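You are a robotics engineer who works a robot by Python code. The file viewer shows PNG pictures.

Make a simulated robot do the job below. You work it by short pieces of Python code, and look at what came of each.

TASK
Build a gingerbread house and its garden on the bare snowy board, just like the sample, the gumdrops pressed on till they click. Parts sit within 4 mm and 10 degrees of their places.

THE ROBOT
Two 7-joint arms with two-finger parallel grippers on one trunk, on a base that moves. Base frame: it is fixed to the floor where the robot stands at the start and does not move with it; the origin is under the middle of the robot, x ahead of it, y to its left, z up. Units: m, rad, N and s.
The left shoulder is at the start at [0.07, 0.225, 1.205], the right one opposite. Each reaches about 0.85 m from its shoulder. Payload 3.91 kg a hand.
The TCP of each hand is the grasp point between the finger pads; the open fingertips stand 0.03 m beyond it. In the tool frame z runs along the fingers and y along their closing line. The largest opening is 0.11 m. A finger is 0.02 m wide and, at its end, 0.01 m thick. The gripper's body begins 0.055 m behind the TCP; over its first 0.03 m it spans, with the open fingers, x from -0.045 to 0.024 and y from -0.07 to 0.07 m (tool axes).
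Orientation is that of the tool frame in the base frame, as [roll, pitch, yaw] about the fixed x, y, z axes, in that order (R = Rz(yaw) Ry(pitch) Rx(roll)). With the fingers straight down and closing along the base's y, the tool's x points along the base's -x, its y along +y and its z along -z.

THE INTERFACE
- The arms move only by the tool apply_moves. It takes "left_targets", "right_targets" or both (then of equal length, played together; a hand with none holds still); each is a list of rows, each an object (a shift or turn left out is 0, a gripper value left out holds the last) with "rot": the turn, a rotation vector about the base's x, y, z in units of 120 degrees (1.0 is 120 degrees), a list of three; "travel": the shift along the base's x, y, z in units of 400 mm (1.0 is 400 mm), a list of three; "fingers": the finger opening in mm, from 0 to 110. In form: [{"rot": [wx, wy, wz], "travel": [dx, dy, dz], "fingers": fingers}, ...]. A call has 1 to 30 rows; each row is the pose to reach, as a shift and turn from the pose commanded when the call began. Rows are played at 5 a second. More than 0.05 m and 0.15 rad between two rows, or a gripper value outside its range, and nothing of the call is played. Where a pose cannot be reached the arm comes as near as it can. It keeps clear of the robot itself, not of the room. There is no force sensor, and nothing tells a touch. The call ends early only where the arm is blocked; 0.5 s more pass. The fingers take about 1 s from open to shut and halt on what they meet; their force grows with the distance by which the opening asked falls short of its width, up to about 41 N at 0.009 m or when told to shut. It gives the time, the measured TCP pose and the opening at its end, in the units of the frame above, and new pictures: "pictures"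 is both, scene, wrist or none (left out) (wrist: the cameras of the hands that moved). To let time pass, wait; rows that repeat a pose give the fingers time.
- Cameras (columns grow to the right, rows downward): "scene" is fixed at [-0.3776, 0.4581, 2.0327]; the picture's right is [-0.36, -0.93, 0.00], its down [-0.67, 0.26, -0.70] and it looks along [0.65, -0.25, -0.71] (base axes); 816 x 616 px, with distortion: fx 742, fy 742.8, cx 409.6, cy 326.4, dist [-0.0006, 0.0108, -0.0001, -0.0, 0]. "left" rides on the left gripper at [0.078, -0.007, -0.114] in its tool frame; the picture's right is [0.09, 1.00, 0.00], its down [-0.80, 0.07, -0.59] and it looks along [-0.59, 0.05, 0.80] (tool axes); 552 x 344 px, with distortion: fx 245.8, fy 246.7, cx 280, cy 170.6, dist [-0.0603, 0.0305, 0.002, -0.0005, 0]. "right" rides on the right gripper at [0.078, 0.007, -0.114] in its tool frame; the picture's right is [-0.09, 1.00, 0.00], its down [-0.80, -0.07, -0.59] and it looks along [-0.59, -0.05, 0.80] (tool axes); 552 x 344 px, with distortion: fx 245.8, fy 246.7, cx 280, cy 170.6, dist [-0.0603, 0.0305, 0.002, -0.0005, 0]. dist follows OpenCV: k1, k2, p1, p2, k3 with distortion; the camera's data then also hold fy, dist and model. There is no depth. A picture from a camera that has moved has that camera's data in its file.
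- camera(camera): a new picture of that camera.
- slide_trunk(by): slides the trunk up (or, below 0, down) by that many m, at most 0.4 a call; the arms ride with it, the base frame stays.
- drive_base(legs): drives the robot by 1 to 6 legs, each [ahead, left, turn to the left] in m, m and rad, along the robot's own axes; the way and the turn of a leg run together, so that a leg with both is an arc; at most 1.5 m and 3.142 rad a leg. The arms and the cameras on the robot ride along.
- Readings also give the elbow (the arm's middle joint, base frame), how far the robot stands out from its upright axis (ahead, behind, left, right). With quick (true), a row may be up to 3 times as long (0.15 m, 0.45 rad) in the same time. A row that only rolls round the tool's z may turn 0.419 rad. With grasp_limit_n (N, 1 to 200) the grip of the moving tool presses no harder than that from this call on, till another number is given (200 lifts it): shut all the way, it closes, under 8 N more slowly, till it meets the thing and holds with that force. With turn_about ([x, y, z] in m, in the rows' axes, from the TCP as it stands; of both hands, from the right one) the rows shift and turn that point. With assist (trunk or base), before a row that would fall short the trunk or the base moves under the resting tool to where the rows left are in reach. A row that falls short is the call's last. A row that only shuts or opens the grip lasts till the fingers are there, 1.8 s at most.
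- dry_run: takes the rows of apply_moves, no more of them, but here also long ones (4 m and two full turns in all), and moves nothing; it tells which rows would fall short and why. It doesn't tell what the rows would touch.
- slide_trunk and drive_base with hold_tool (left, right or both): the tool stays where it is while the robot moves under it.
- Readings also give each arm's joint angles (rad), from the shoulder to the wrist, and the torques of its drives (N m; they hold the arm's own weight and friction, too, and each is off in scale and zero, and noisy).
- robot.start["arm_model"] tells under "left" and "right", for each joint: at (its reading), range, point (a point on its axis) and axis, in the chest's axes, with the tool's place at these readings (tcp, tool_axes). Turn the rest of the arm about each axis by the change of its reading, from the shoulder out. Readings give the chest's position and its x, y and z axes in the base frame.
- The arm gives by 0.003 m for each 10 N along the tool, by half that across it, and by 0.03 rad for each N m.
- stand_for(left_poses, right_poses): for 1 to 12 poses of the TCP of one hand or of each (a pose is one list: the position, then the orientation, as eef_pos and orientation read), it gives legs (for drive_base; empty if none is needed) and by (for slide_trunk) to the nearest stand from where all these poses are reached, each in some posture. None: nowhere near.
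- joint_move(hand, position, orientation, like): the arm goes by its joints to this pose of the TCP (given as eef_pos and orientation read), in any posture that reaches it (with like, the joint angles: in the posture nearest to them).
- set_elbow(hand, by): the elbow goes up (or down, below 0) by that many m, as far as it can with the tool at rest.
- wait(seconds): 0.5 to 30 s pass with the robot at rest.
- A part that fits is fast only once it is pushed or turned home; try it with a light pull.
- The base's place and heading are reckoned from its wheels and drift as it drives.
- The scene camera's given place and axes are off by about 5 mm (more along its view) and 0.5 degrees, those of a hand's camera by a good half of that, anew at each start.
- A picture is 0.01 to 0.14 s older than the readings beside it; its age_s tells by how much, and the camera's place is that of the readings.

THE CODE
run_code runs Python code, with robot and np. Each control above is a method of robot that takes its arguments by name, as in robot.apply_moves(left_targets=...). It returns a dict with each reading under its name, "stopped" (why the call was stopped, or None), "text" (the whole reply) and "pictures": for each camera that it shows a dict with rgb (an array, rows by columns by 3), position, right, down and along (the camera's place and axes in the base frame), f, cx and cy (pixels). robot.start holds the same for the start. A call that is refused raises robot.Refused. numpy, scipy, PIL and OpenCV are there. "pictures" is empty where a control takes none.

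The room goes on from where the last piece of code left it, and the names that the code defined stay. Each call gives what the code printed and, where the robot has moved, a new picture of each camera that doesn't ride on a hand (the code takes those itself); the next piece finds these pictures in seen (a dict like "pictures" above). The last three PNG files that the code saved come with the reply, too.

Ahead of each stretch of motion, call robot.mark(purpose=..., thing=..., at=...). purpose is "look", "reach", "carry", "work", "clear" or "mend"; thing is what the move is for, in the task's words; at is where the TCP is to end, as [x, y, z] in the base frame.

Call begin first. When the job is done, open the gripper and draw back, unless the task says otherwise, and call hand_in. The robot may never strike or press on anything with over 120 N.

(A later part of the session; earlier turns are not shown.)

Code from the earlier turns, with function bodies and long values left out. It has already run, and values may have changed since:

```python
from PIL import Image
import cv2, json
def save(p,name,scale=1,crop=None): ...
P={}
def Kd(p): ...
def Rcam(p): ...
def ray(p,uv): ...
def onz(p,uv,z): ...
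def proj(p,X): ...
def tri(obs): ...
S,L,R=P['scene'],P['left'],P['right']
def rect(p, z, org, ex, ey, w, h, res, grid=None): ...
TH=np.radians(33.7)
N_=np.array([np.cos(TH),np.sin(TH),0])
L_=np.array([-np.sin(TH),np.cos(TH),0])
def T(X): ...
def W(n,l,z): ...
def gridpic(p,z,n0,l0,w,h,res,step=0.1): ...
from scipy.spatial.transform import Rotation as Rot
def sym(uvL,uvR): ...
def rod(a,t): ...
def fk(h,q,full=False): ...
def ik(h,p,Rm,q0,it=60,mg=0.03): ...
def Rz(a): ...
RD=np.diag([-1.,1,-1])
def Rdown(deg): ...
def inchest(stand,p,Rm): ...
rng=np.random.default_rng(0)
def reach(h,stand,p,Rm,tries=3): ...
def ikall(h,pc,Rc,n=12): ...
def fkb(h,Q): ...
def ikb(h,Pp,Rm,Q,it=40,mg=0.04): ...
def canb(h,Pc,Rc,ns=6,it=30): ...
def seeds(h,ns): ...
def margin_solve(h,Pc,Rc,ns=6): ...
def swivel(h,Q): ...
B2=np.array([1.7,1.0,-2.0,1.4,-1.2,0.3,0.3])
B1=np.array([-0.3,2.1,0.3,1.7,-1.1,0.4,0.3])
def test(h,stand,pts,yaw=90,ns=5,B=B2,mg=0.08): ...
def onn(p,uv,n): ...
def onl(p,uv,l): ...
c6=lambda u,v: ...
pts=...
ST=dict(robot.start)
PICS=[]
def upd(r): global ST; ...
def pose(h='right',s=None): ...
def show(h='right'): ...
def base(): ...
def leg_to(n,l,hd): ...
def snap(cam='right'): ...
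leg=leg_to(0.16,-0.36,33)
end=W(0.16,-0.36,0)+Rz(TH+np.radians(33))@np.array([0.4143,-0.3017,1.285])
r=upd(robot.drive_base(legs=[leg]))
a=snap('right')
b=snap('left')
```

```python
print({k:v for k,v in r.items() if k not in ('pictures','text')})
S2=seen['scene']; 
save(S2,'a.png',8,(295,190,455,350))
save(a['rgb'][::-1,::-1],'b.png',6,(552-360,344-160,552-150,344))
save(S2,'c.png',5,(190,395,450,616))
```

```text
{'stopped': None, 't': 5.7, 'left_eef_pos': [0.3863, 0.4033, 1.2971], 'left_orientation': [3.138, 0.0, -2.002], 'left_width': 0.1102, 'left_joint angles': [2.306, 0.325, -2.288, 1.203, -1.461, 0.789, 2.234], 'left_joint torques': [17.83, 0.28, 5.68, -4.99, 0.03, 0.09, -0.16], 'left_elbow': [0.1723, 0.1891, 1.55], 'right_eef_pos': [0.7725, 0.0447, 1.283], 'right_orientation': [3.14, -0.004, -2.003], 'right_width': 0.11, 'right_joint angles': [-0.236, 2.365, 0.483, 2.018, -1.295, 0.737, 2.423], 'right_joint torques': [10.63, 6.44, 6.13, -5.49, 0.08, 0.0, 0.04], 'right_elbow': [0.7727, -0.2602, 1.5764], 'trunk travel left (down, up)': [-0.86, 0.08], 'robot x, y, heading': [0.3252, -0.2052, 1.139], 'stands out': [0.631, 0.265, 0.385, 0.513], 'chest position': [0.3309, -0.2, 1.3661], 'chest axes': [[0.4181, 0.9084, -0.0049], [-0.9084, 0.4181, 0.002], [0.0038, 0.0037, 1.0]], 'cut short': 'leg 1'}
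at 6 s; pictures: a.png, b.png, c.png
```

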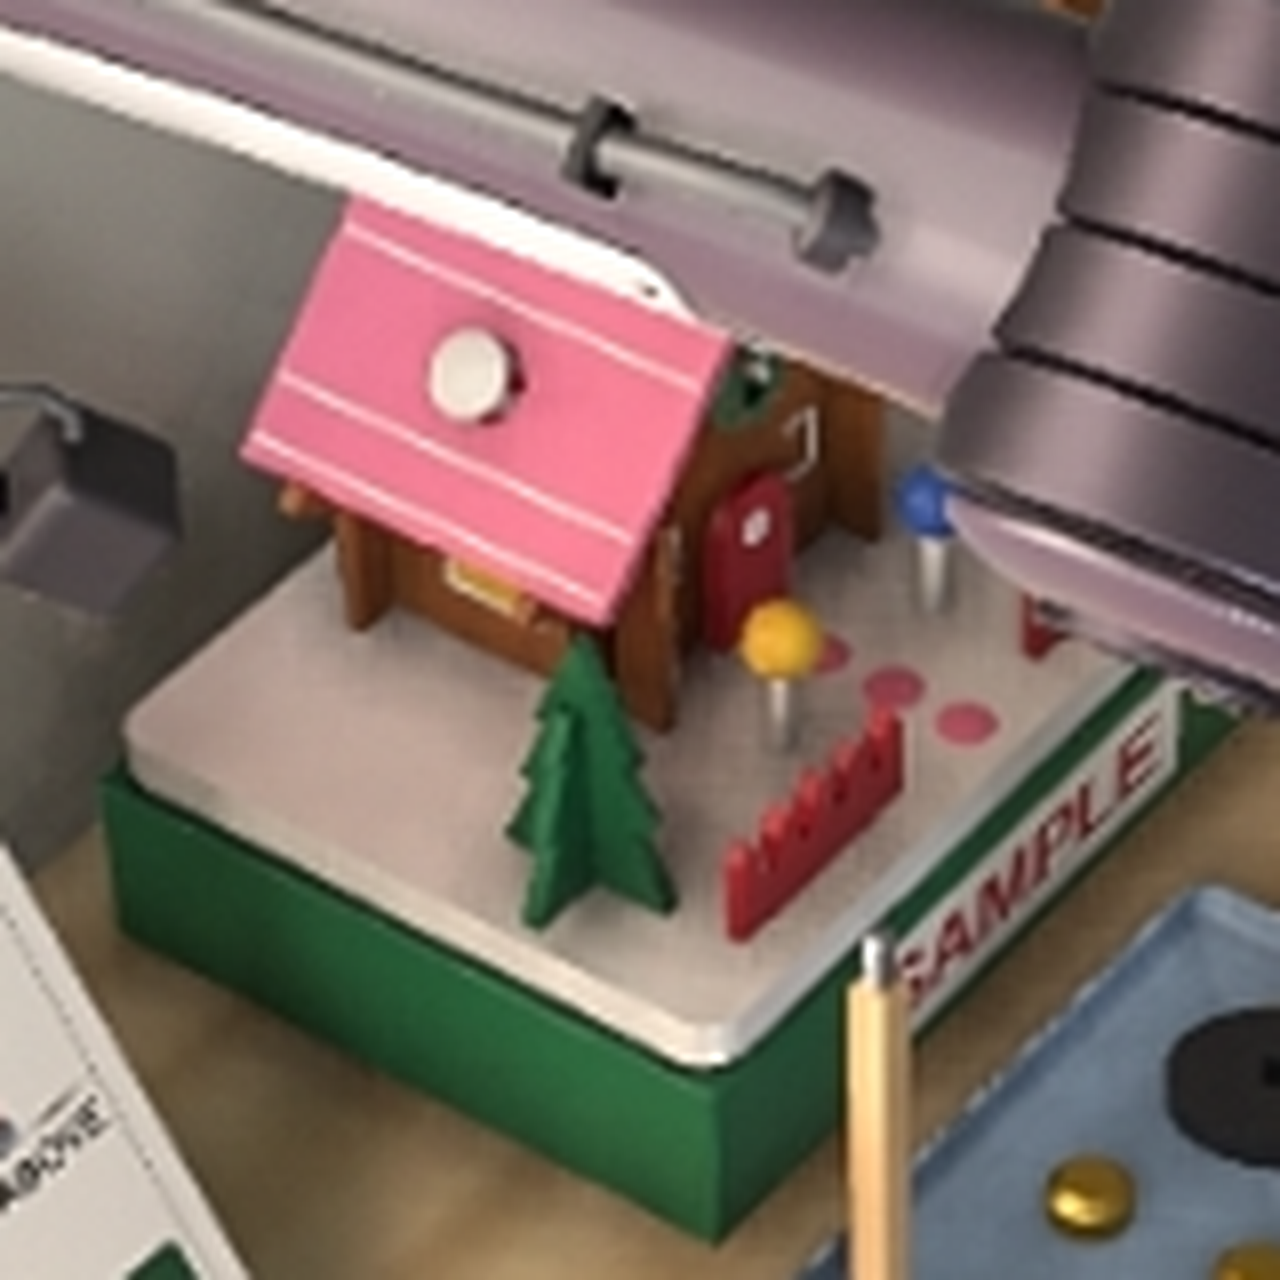

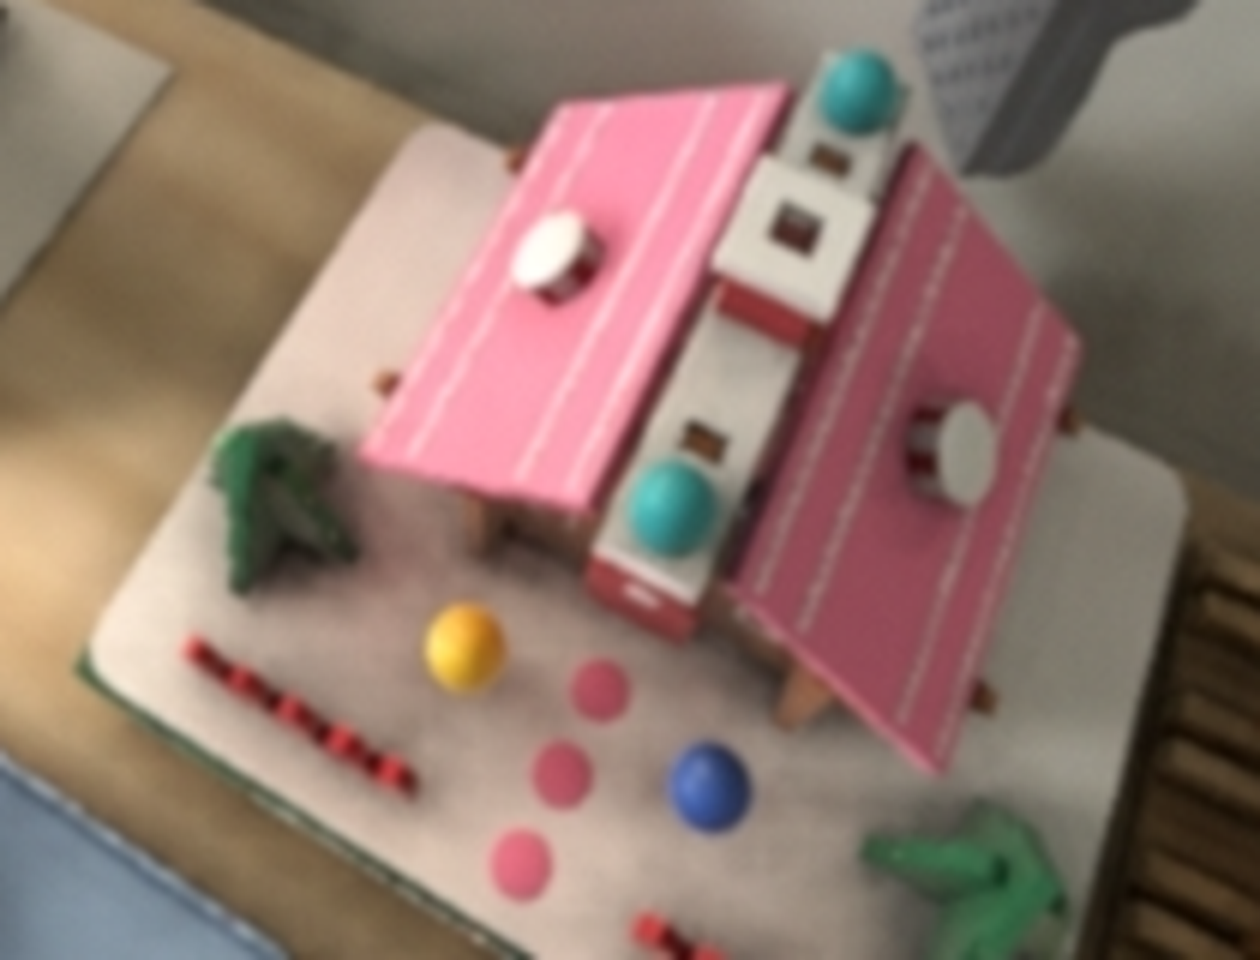

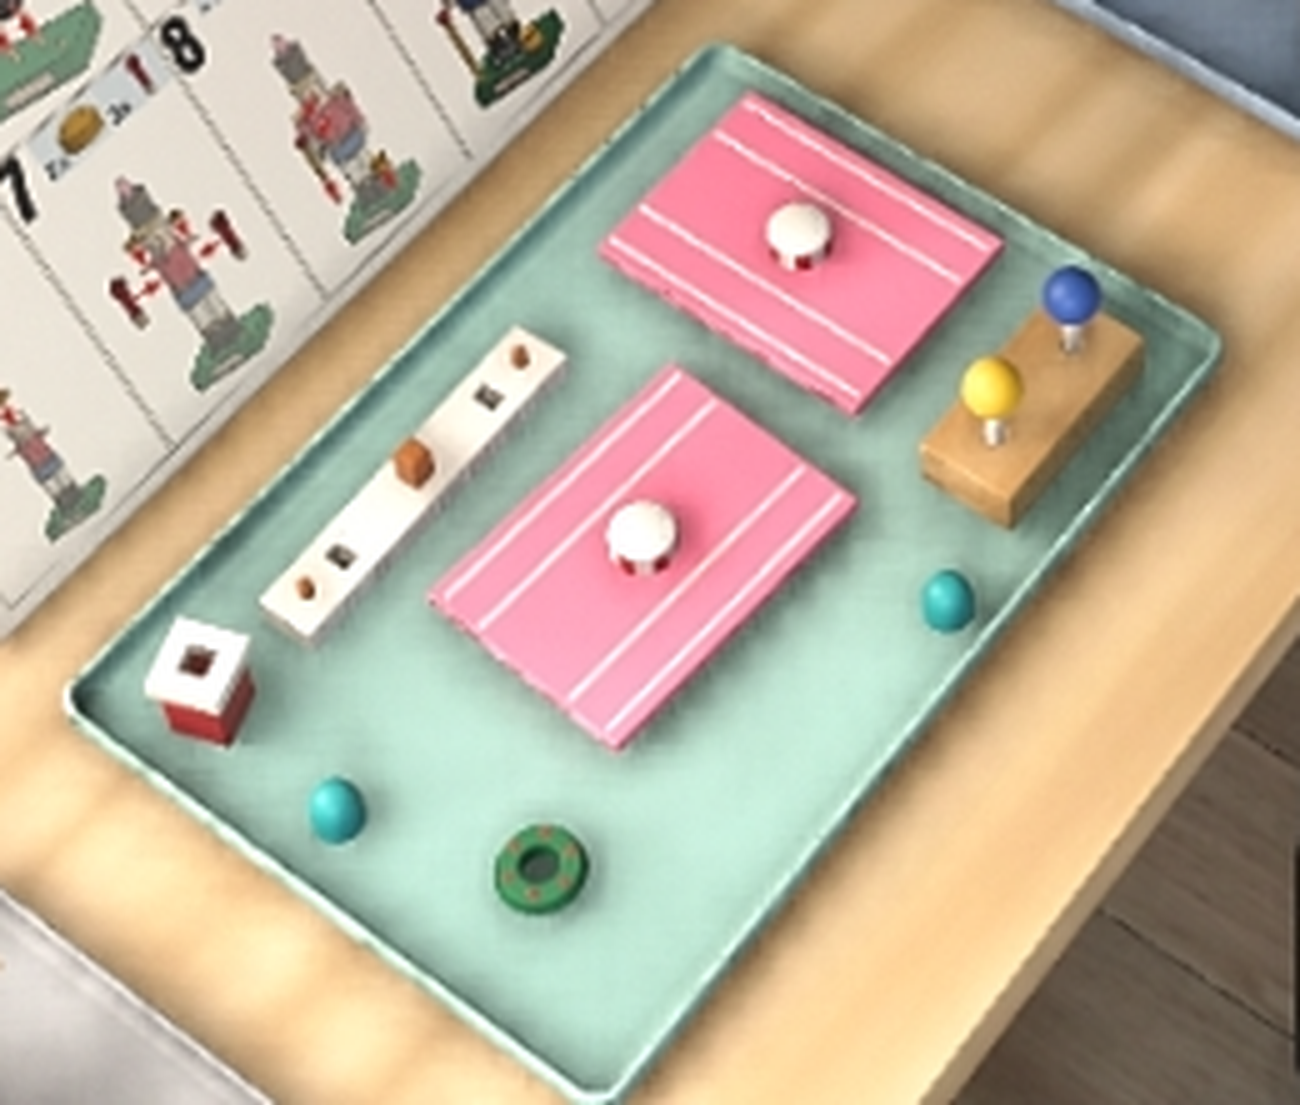

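```python
def Ry(a): return rod(np.array([0,1.,0]),a)
def Rx(a): return rod(np.array([1.,0,0]),a)
def Rt(yaw,tilt=0,roll=0):
    # tilt>0: fingers lean away from the camera side
    return Rdown(yaw)@Ry(np.radians(-tilt))@Rx(np.radians(roll))
def plan(h,wps,v=0.045,w=0.135,start=None,round_=0.03,ease=True):
    """wps: list of (pos, R or None, fingers or None[, step]) -> list of (pos,R,fingers)"""
    p0,R0=start if start is not None else pose(h)
    f0=FING[h]
    segs=[];pp,RR,ff=p0,R0,f0
    for wp in wps:
        p,Rm,f=wp[:3]; st=wp[3] if len(wp)>3 else v
        p=pp if p is None else np.array(p,float); Rm=RR if Rm is None else Rm; f=ff if f is None else f
        rv=Rot.from_matrix(Rm@RR.T).as_rotvec()
        dur=max(np.linalg.norm(p-pp)/st,np.linalg.norm(rv)/w,1e-3)
        segs.append((pp,p,RR,rv,ff,f,dur)); pp,RR,ff=p,Rm,f
    tot=sum(s[-1] for s in segs)
    def at(t):
        t=min(max(t,0),tot)
        for s in segs:
            if t<=s[-1]+1e-9 or s is segs[-1]:
                u=min(t/s[-1],1); return s[0]+(s[1]-s[0])*u,Rot.from_rotvec(s[3]*u).as_matrix()@s[2],s[4]+(s[5]-s[4])*u
            t-=s[-1]
    hw=0.5 if ease else 0.0
    n=int(np.ceil(tot+2*hw-1e-6)); out=[]
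    for i in range(1,n+1):
        t=-hw+(tot+2*hw)*i/n
        sm=[at(t+d) for d in np.linspace(-hw,hw,7)]
        out.append((np.mean([s[0] for s in sm],0),Rot.from_matrix([s[1] for s in sm]).mean().as_matrix(),sm[3][2]))
    out[-1]=(pp,RR,ff)
    return out
FING={'left':110.,'right':110.}
def torows(path,p0,R0):
    return [dict(travel=((p-p0)/0.4).tolist(),rot=(Rot.from_matrix(Rm@R0.T).as_rotvec()/np.radians(120)).tolist(),fingers=float(round(f,1))) for p,Rm,f in path]
CMD={}
def cmd(h): return CMD.get(h) or pose(h)
def dry(wps,h='right'):
    p0,R0=cmd(h); path=plan(h,wps,v=0.08,w=0.25,start=(p0,R0),ease=False)
    r=robot.dry_run(**{h+'_targets':torows(path,p0,R0)}); return len(path),r['text']
def go(wps,h='right',extra=None,hold=0,**kw):
    pk={k:kw.pop(k) for k in ('v','w','ease') if k in kw}
    path=plan(h,wps,start=cmd(h),**pk); path+= [path[-1]]*hold
    while path:
        ch,path=path[:30],path[30:]
        p0,R0=cmd(h)
        r=upd(robot.apply_moves(**{h+'_targets':torows(ch,p0,R0)},**kw))
        CMD[h]=(ch[-1][0],ch[-1][1]); FING[h]=ch[-1][2]
        odd={k:v for k,v in r.items() if k not in robot.start and k!='text'}
        if odd: print('note:',odd)
        if r.get('stopped') or any('short' in k for k in odd):
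            print(r['text']); CMD.pop(h,None); return r
    return r
for yaw,tilt,p in [(0,35,(0.63,-0.435,1.10)),(20,30,(0.62,-0.47,1.10)),(40,30,(0.62,-0.5,1.09)),(40,20,(0.60,-0.5,1.10))]:
    Rm=Rt(yaw,tilt); print(yaw,tilt,T(Rm[:,2]),T(W(*p)+Rm@[0.078,0.007,-0.114]))
    print(dry([(W(p[0]-0.02,p[1],p[2]+0.08),Rm,None),(W(*p),Rm,None)]))
```

```text
0 35 [ 0.5736  0.     -0.8192] [ 0.5007 -0.428   1.1486]
(5, 'right hand would fall short: row 3, 4, 5 (row 3: joint 4, 5, 7 at its end (1 is at the shoulder); short by 0.022 m and 0.14 rad; the last pose is in reach with the trunk moved by 0.05 m; with assist the robot looks for a place from which the rows are in reach)')
20 30 [ 0.4698  0.171  -0.866 ] [ 0.5006 -0.506   1.1597]
(4, 'right hand would fall short: row 2, 3, 4 (row 2: joint 4, 5 at its end (1 is at the shoulder); short by 0.011 m and 0.052 rad; the last pose is in reach with the trunk moved by 0.05 m; with assist the robot looks for a place from which the rows are in reach)')
40 30 [ 0.383   0.3214 -0.866 ] [ 0.5201 -0.5747  1.1497]
(4, 'right hand would fall short: row 2, 3, 4 (row 2: joint 4, 5 at its end (1 is at the shoulder); short by 0.009 m and 0.035 rad; another posture of the arm reaches the last pose; with assist the robot looks for a place from which the rows are in reach)')
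40 20 [ 0.262   0.2198 -0.9397] [ 0.5095 -0.5668  1.1804]
(4, 'right hand would fall short: row 2, 3, 4 (row 2: joint 4 at its end (1 is at the shoulder); short by 0.005 m and 0.017 rad; another posture of the arm reaches the last pose; with assist the robot looks for a place from which the rows are in reach)')
at 6 s; pictures: scene
```

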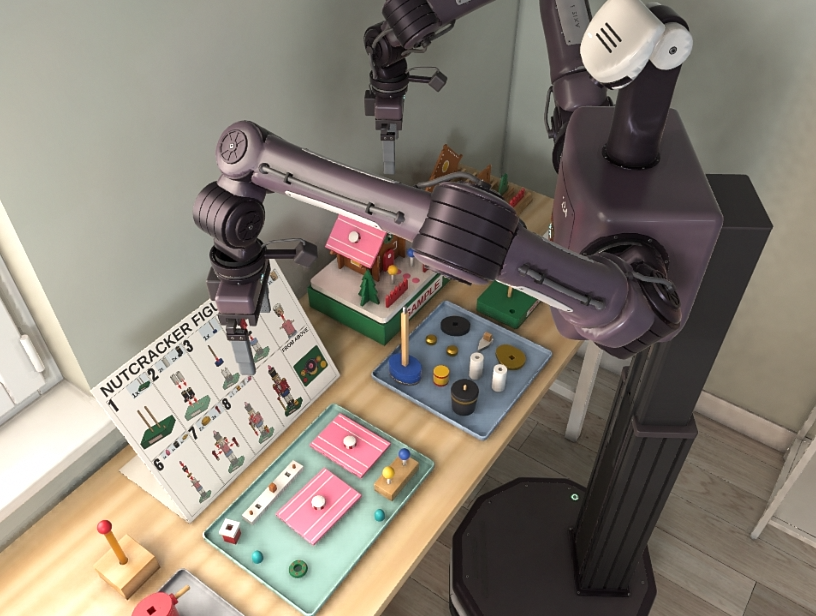

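```python
for yaw,tilt,p in [(25,28,(0.635,-0.53,1.09)),(30,25,(0.64,-0.55,1.085)),(35,25,(0.63,-0.58,1.08)),(25,22,(0.625,-0.53,1.085))]:
    Rm=Rt(yaw,tilt); print(yaw,tilt,T(Rm[:,2]),T(W(*p)+Rm@[0.078,0.007,-0.114]))
    print(dry([(W(p[0]-0.0,p[1],p[2]+0.08),Rt(yaw,tilt*0.5),None),(W(*p),Rm,None)]))
print('ridge gum',tri([(S,c6(186,517)),(a,(620/2.5,187/2.5))]))
print('yellow',tri([(S2,(295+783/8,190+640/8)),(a,(706/2.5,129/2.5))]))
print('blue',tri([(S,c6(311,735)),(a,(603/2.5,71/2.5))]))
print('dot',tri([(S2,(295+967/8,190+722/8)),(a,(683/2.5,39/2.5))]))
print('roof corner',tri([(S2,(295+607/8,190+625/8)),(a,(750/2.5,208/2.5))]))
```

```text
25 28 [ 0.4255  0.1984 -0.8829] [ 0.5211 -0.5754  1.154 ]
(4, 'every row is in reach')
30 25 [ 0.366   0.2113 -0.9063] [ 0.5336 -0.6034  1.1554]
(4, 'every row is in reach')
35 25 [ 0.3462  0.2424 -0.9063] [ 0.5286 -0.6424  1.1504]
(4, 'every row is in reach')
25 22 [ 0.3395  0.1583 -0.9272] [ 0.5178 -0.5723  1.1615]
(4, 'every row is in reach')
ridge gum (array([0.8161, 0.0361, 1.0727]), [3.9, 3.9])
yellow (array([0.7721, 0.0509, 0.9632]), [2.9, 2.9])
blue (array([ 0.8114, -0.0097,  0.9639]), [3.8, 3.8])
dot (array([0.7608, 0.0011, 0.9271]), [3.0, 3.0])
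roof corner (array([0.7684, 0.1029, 0.9878]), [2.0, 2.0])
at 6 s; pictures: scene
```

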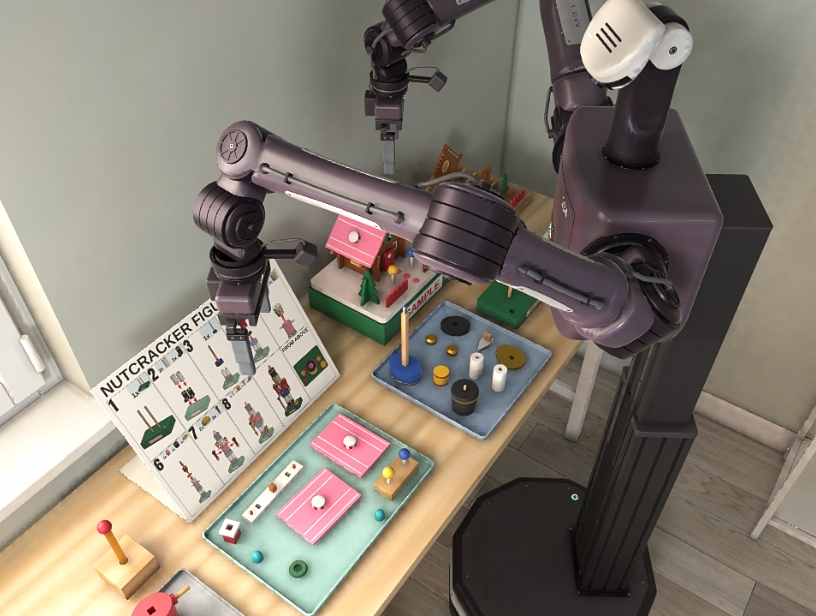

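```python
p=(0.635,-0.53,1.09)
robot.mark(purpose='look',thing='sample',at=W(*p).tolist())
r=go([(W(0.635,-0.50,1.18),Rt(27,14),None),(W(*p),Rt(25,28),None)]); show()
a=snap(); 
def up(p,name,s=2.5,crop=None):
    im=p['rgb'][::-1,::-1]; save(im,name,s,crop)
up(a,'r.png',2.8)
for i in range(3):
    q=snap(); print(q['tcp'][0],q['position'],np.abs(q['rgb'].astype(float)-a['rgb']).mean())
```

```text
note: {"right joints allow a turn about the tool's z of": [1.047, -5.061]}
right t=8.3 nlz [ 0.6343 -0.5298  1.0934] rpy [ -0.03 -28.07  24.78] w 0.11 q [ 0.83  2.18 -1.29  2.51 -0.59 -0.26  2.  ] trunk 1.365
[ 0.8217 -0.0888  1.0934] [ 0.7523 -0.1896  1.1575] 13.175405151106617
[ 0.8217 -0.0888  1.0934] [ 0.7523 -0.1896  1.1575] 3.5514408493427703
[ 0.8217 -0.0888  1.0934] [ 0.7523 -0.1896  1.1575] 0.9141932788450736
at 8 s; pictures: scene, r.png
```

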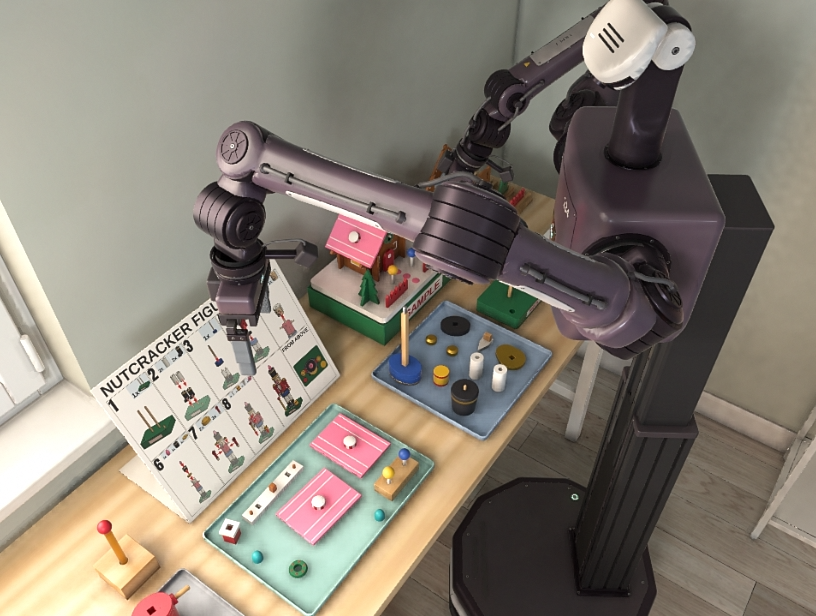

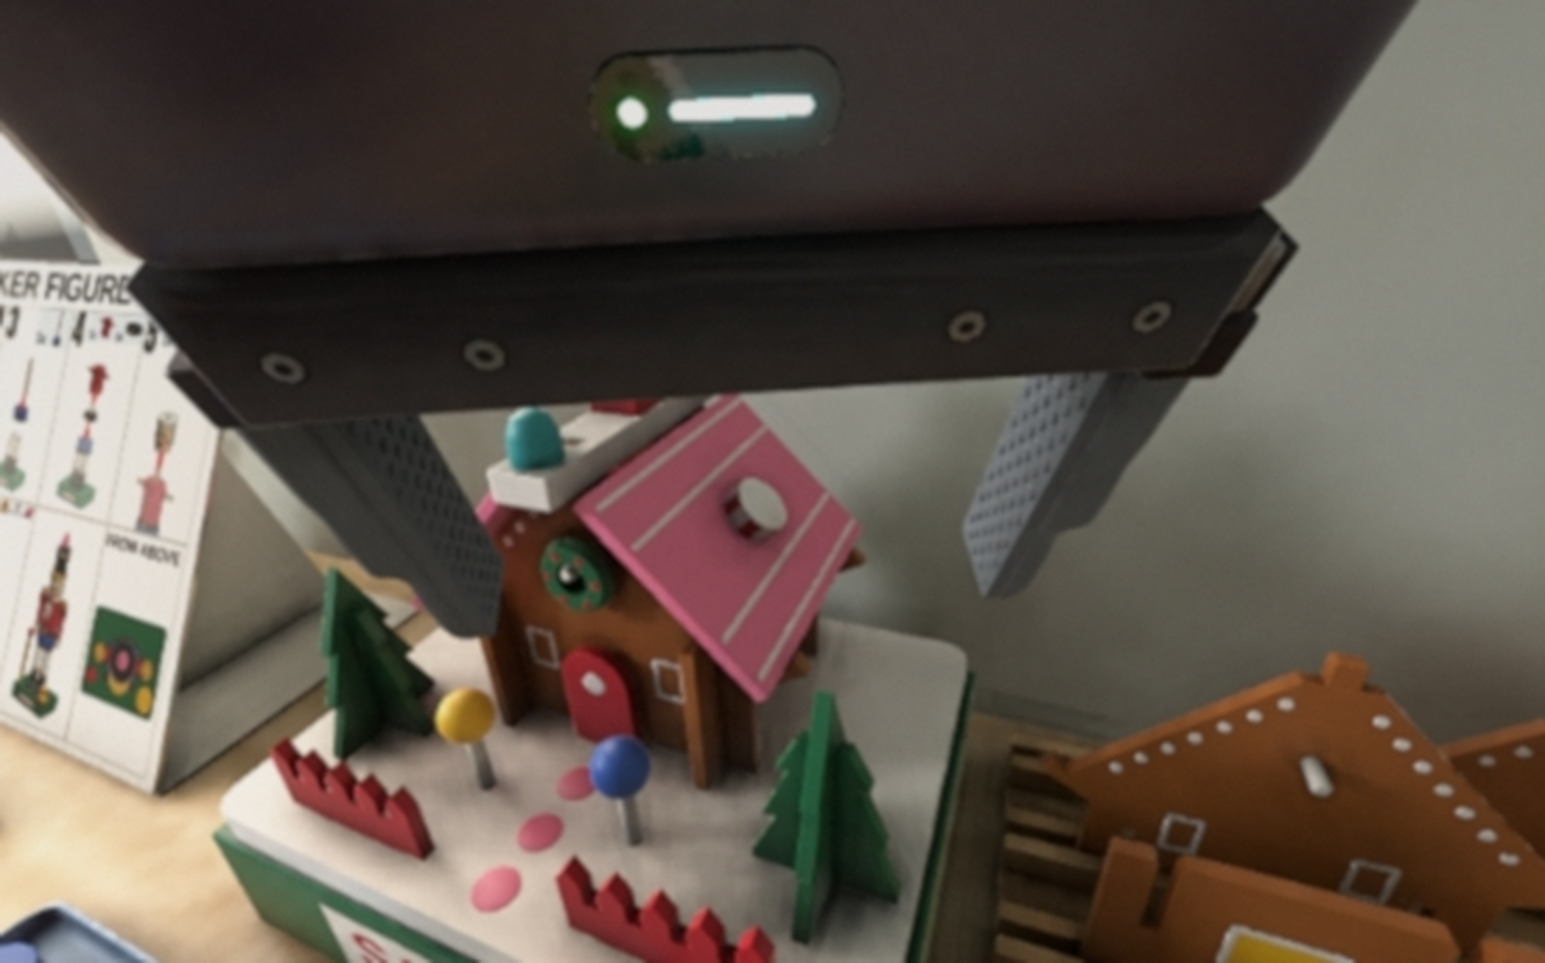

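```python
for p in PICS:
    if p['cam']=='right':
        t,Rm=p['tcp']; print(p['id'],Rm.T@(p['position']-t),np.degrees(Rot.from_matrix(Rm.T@Rcam(p)).as_rotvec()),p['age_s'])
def snapavg(cam='right',n=4):
    ps=[snap(cam) for i in range(n+1)]
    for i in range(n): PICS.pop()
    ims=[p['rgb'].astype(np.float32) for p in ps[1:]]
    m=np.mean([im.mean() for im in ims])
    p=ps[-1]; p['rgb']=np.clip(np.mean([im*m/im.mean() for im in ims],0),0,255).round().astype(np.uint8); p['id']=len(PICS)-1; PICS[-1]=p
    return p
V1=snapavg(); print(V1['id'],ST['t'])
up(V1,'a.png',6,(70,130,330,344))
up(V1,'b.png',7,(340,220,552,344))
print(r['text'])
```

```text
1 [ 0.0784  0.0093 -0.1124] [-27.5218 -30.0772  91.4564] 0.102
2 [ 0.0767  0.0055 -0.1139] [-27.7462 -30.24    91.416 ] 0.107
4 [ 0.0777  0.0064 -0.1141] [-27.6296 -30.24    91.4611] 0.1
5 [ 0.0777  0.0064 -0.1141] [-27.6296 -30.24    91.4611] 0.1
6 [ 0.0777  0.0064 -0.1141] [-27.6296 -30.24    91.4611] 0.1
7 [ 0.0777  0.0064 -0.1141] [-27.6296 -30.24    91.4611] 0.1
8 8.3
t: 8.3
left_eef_pos: [0.3859, 0.4035, 1.2972]
left_orientation: [3.138, 0.0, -2.004]
left_width: 0.1102
left_joint angles: [2.3, 0.316, -2.293, 1.189, -1.461, 0.794, 2.229]
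left_joint torques: [17.89, 0.97, 5.5, -4.94, 0.06, 0.02, -0.13]
left_elbow: [0.1743, 0.1882, 1.5497]
right_eef_pos: [0.8217, -0.0888, 1.0934]
right_orientation: [-3.141, 0.49, -2.121]
right_width: 0.11
right_joint angles: [0.833, 2.185, -1.293, 2.512, -0.593, -0.26, 1.998]
right_joint torques: [1.4, 7.81, 5.75, 0.02, 1.05, -0.24, 0.03]
right_elbow: [0.7441, -0.4479, 1.4729]
right joints allow a turn about the tool's z of: [1.047, -5.061]
trunk travel left (down, up): [-0.86, 0.08]
robot x, y, heading: [0.3248, -0.2052, 1.138]
stands out: [0.63, 0.265, 0.383, 0.551]
chest position: [0.3284, -0.2042, 1.365]
chest axes: [[0.4191, 0.9079, -0.0031], [-0.9079, 0.4191, 0.0011], [0.0023, 0.0023, 1.0]]
at 8 s; pictures: a.png, b.png
```

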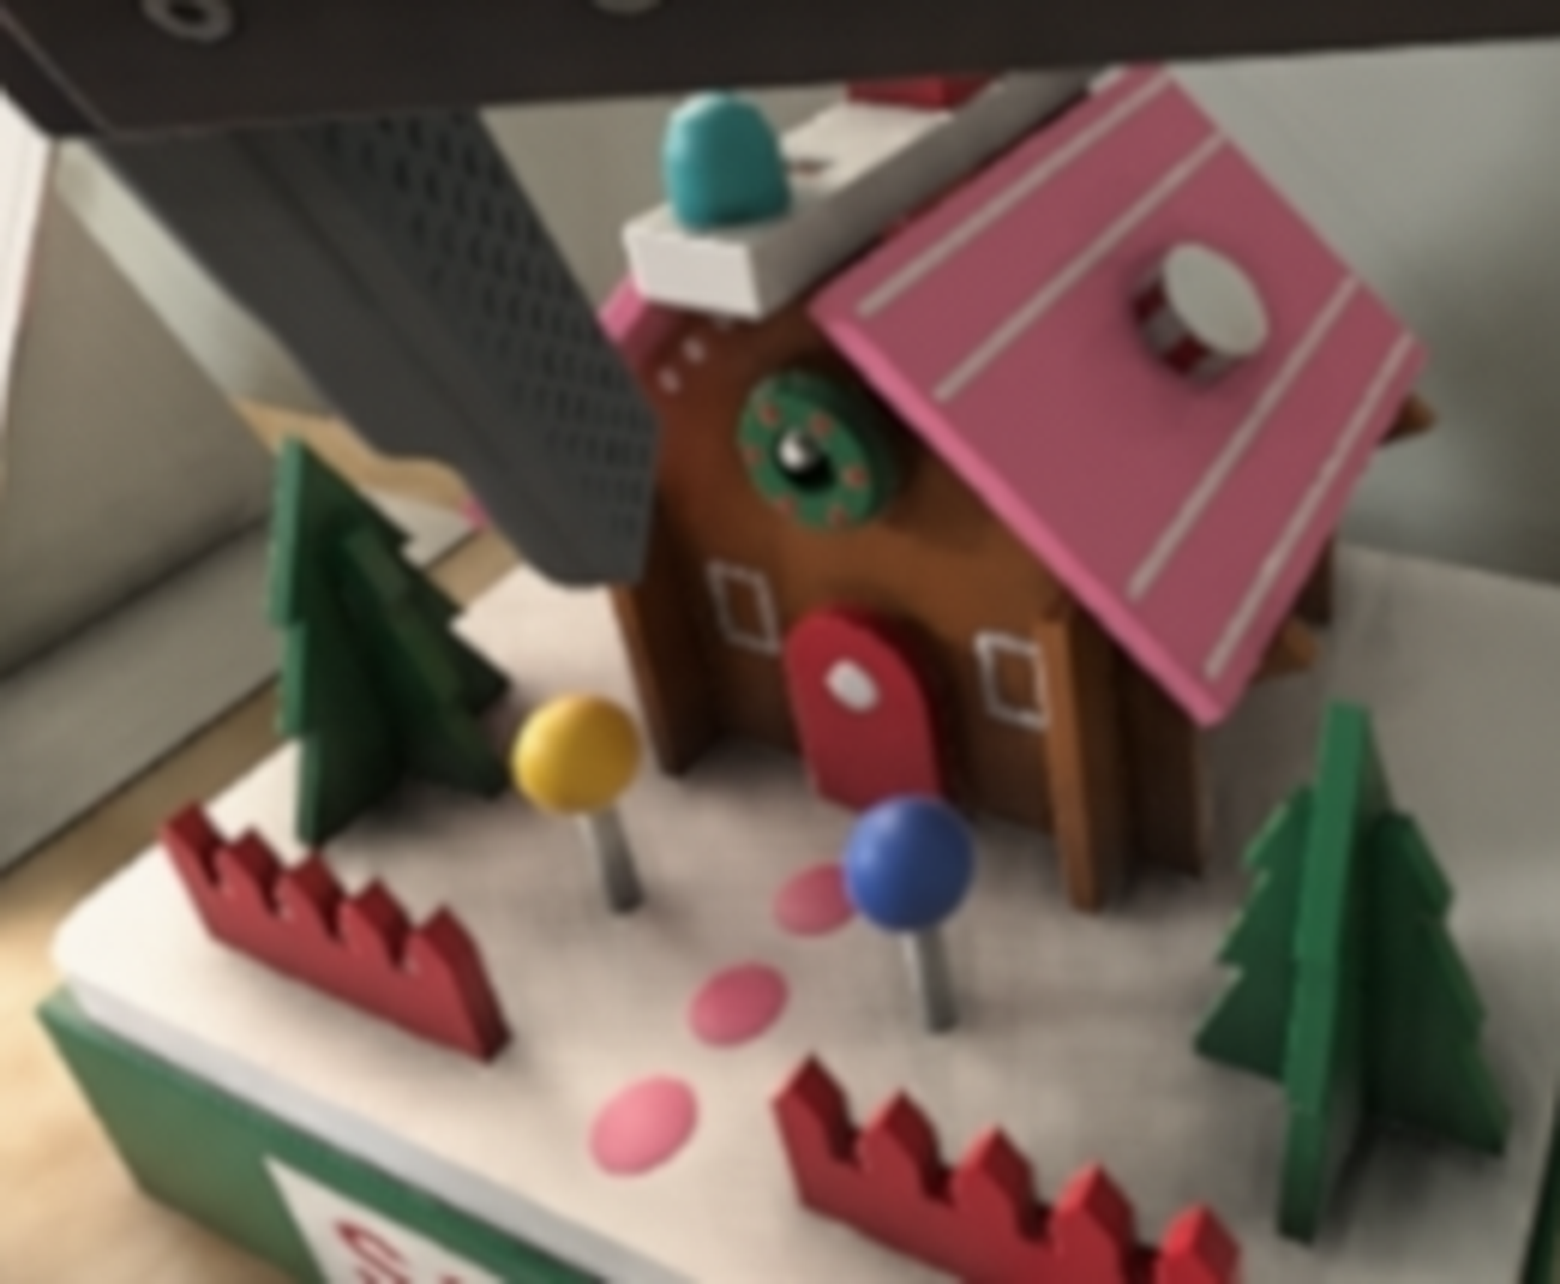

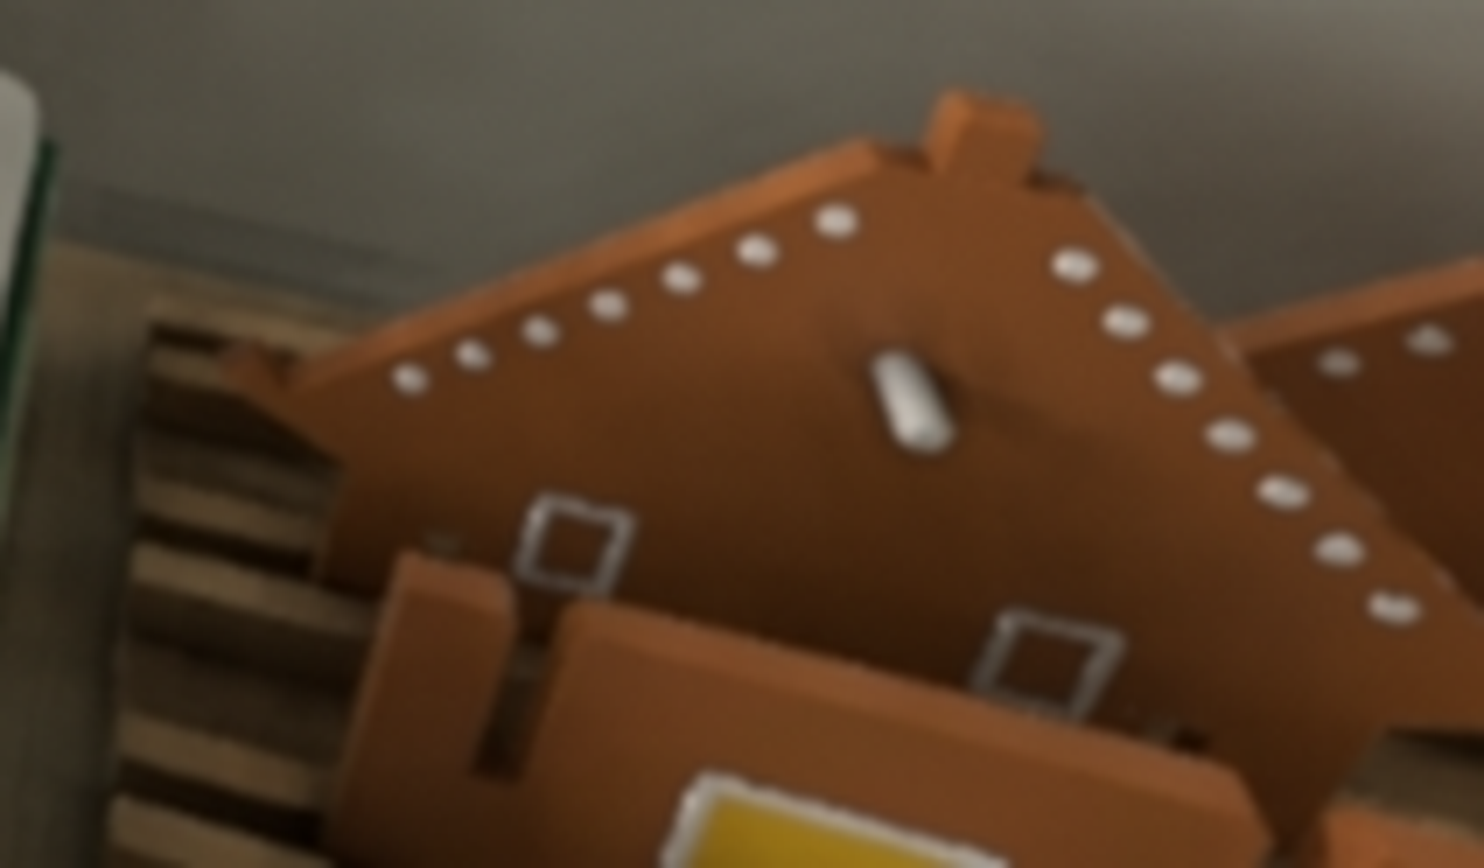

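```python
CMD.pop('right',None)
wp=[(W(0.605,-0.74,1.075),Rt(0,21),None)]
print(dry(wp), T(wp[0][0]+wp[0][1]@[0.078,0.007,-0.114]))
robot.start["right joints allow a turn about the tool's z of"]=None
robot.mark(purpose='look',thing='wall, tree, fence and door parts in the rack',at=wp[0][0].tolist())
if 'every row' in dry(wp)[1]:
    r=go(wp); show(); V2=snapavg(); up(V2,'r.png',2.8)
    t,Rm=V2['tcp']; print(Rm.T@(V2['position']-t))
```

```text
(3, 'every row is in reach') [ 0.4913 -0.733   1.1535]
right t=10.1 nlz [ 0.604  -0.739   1.0734] rpy [ -0.09 -21.14   0.25] w 0.11 q [ 0.81  2.48 -1.63  2.24 -0.44  0.01  1.94] trunk 1.365
[ 0.0768  0.0069 -0.1129]
at 10 s; pictures: scene, r.png
```

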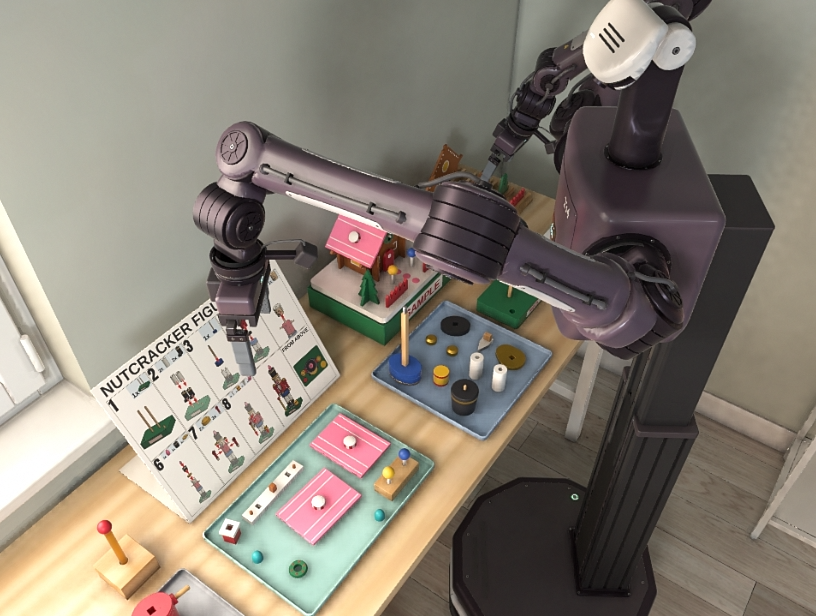

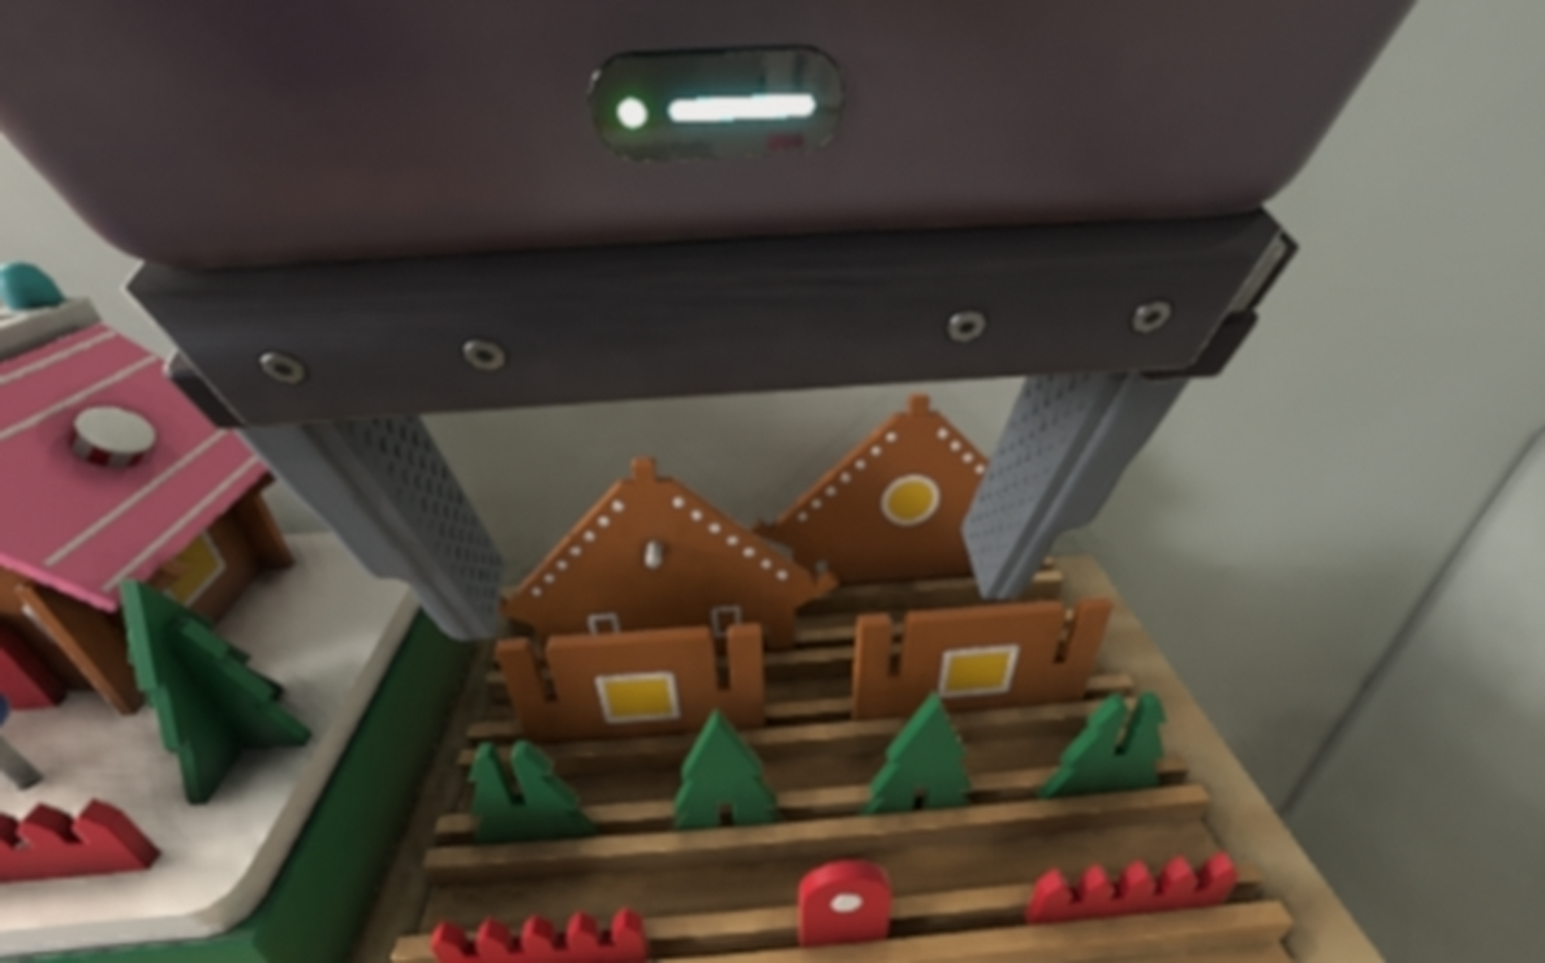

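```python
def zoom(p,box,s,name,marks=None,gain=1.0,tick=10,ret=False):
    """upright zoom with ticks in ORIGINAL pixel coords (u,v); box=(u0,v0,u1,v1)"""
    im=p['rgb'] if isinstance(p,dict) else p
    u0,v0,u1,v1=box
    c=np.clip(im[v0:v1,u0:u1].astype(float)*gain,0,255).astype(np.uint8)
    c=cv2.resize(c,None,fx=s,fy=s,interpolation=cv2.INTER_CUBIC)
    c=np.ascontiguousarray(c[::-1,::-1])
    X=lambda u:(u1-0.5-u)*s-0.5; Y=lambda v:(v1-0.5-v)*s-0.5
    for u in range(-(-u0//tick)*tick,u1,tick):
        x=int(round(X(u))); cv2.line(c,(x,0),(x,8),(255,255,0),1); cv2.putText(c,str(u),(x-12,20),0,0.4,(255,255,0),1)
    for v in range(-(-v0//tick)*tick,v1,tick):
        y=int(round(Y(v))); cv2.line(c,(0,y),(8,y),(255,255,0),1); cv2.putText(c,str(v),(10,y+4),0,0.4,(255,255,0),1)
    for mk in (marks or []):
        mk=np.atleast_2d(mk); pts=np.c_[X(mk[:,0]),Y(mk[:,1])]
        if len(pts)==1:
            x,y=pts[0]; cv2.drawMarker(c,(int(round(x)),int(round(y))),(0,255,255),cv2.MARKER_CROSS,9,1)
        else: cv2.polylines(c,[np.round(pts*16).astype(np.int32)],False,(0,255,255),1,cv2.LINE_AA,4)
    if name: Image.fromarray(c).save(name)
    if ret: return c
    return lambda x,y:(u1-0.5-(x+0.5)/s, v1-0.5-(y+0.5)/s)
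zf1=zoom(V2,(360,105,480,215),10,'a.png',gain=1.6)
zf2=zoom(V2,(115,120,225,225),10,'b.png',gain=1.6)
zf3=zoom(V2,(130,0,410,215),5,'c.png',gain=1.4)
```

```text
at 10 s; pictures: a.png, b.png, c.png
```

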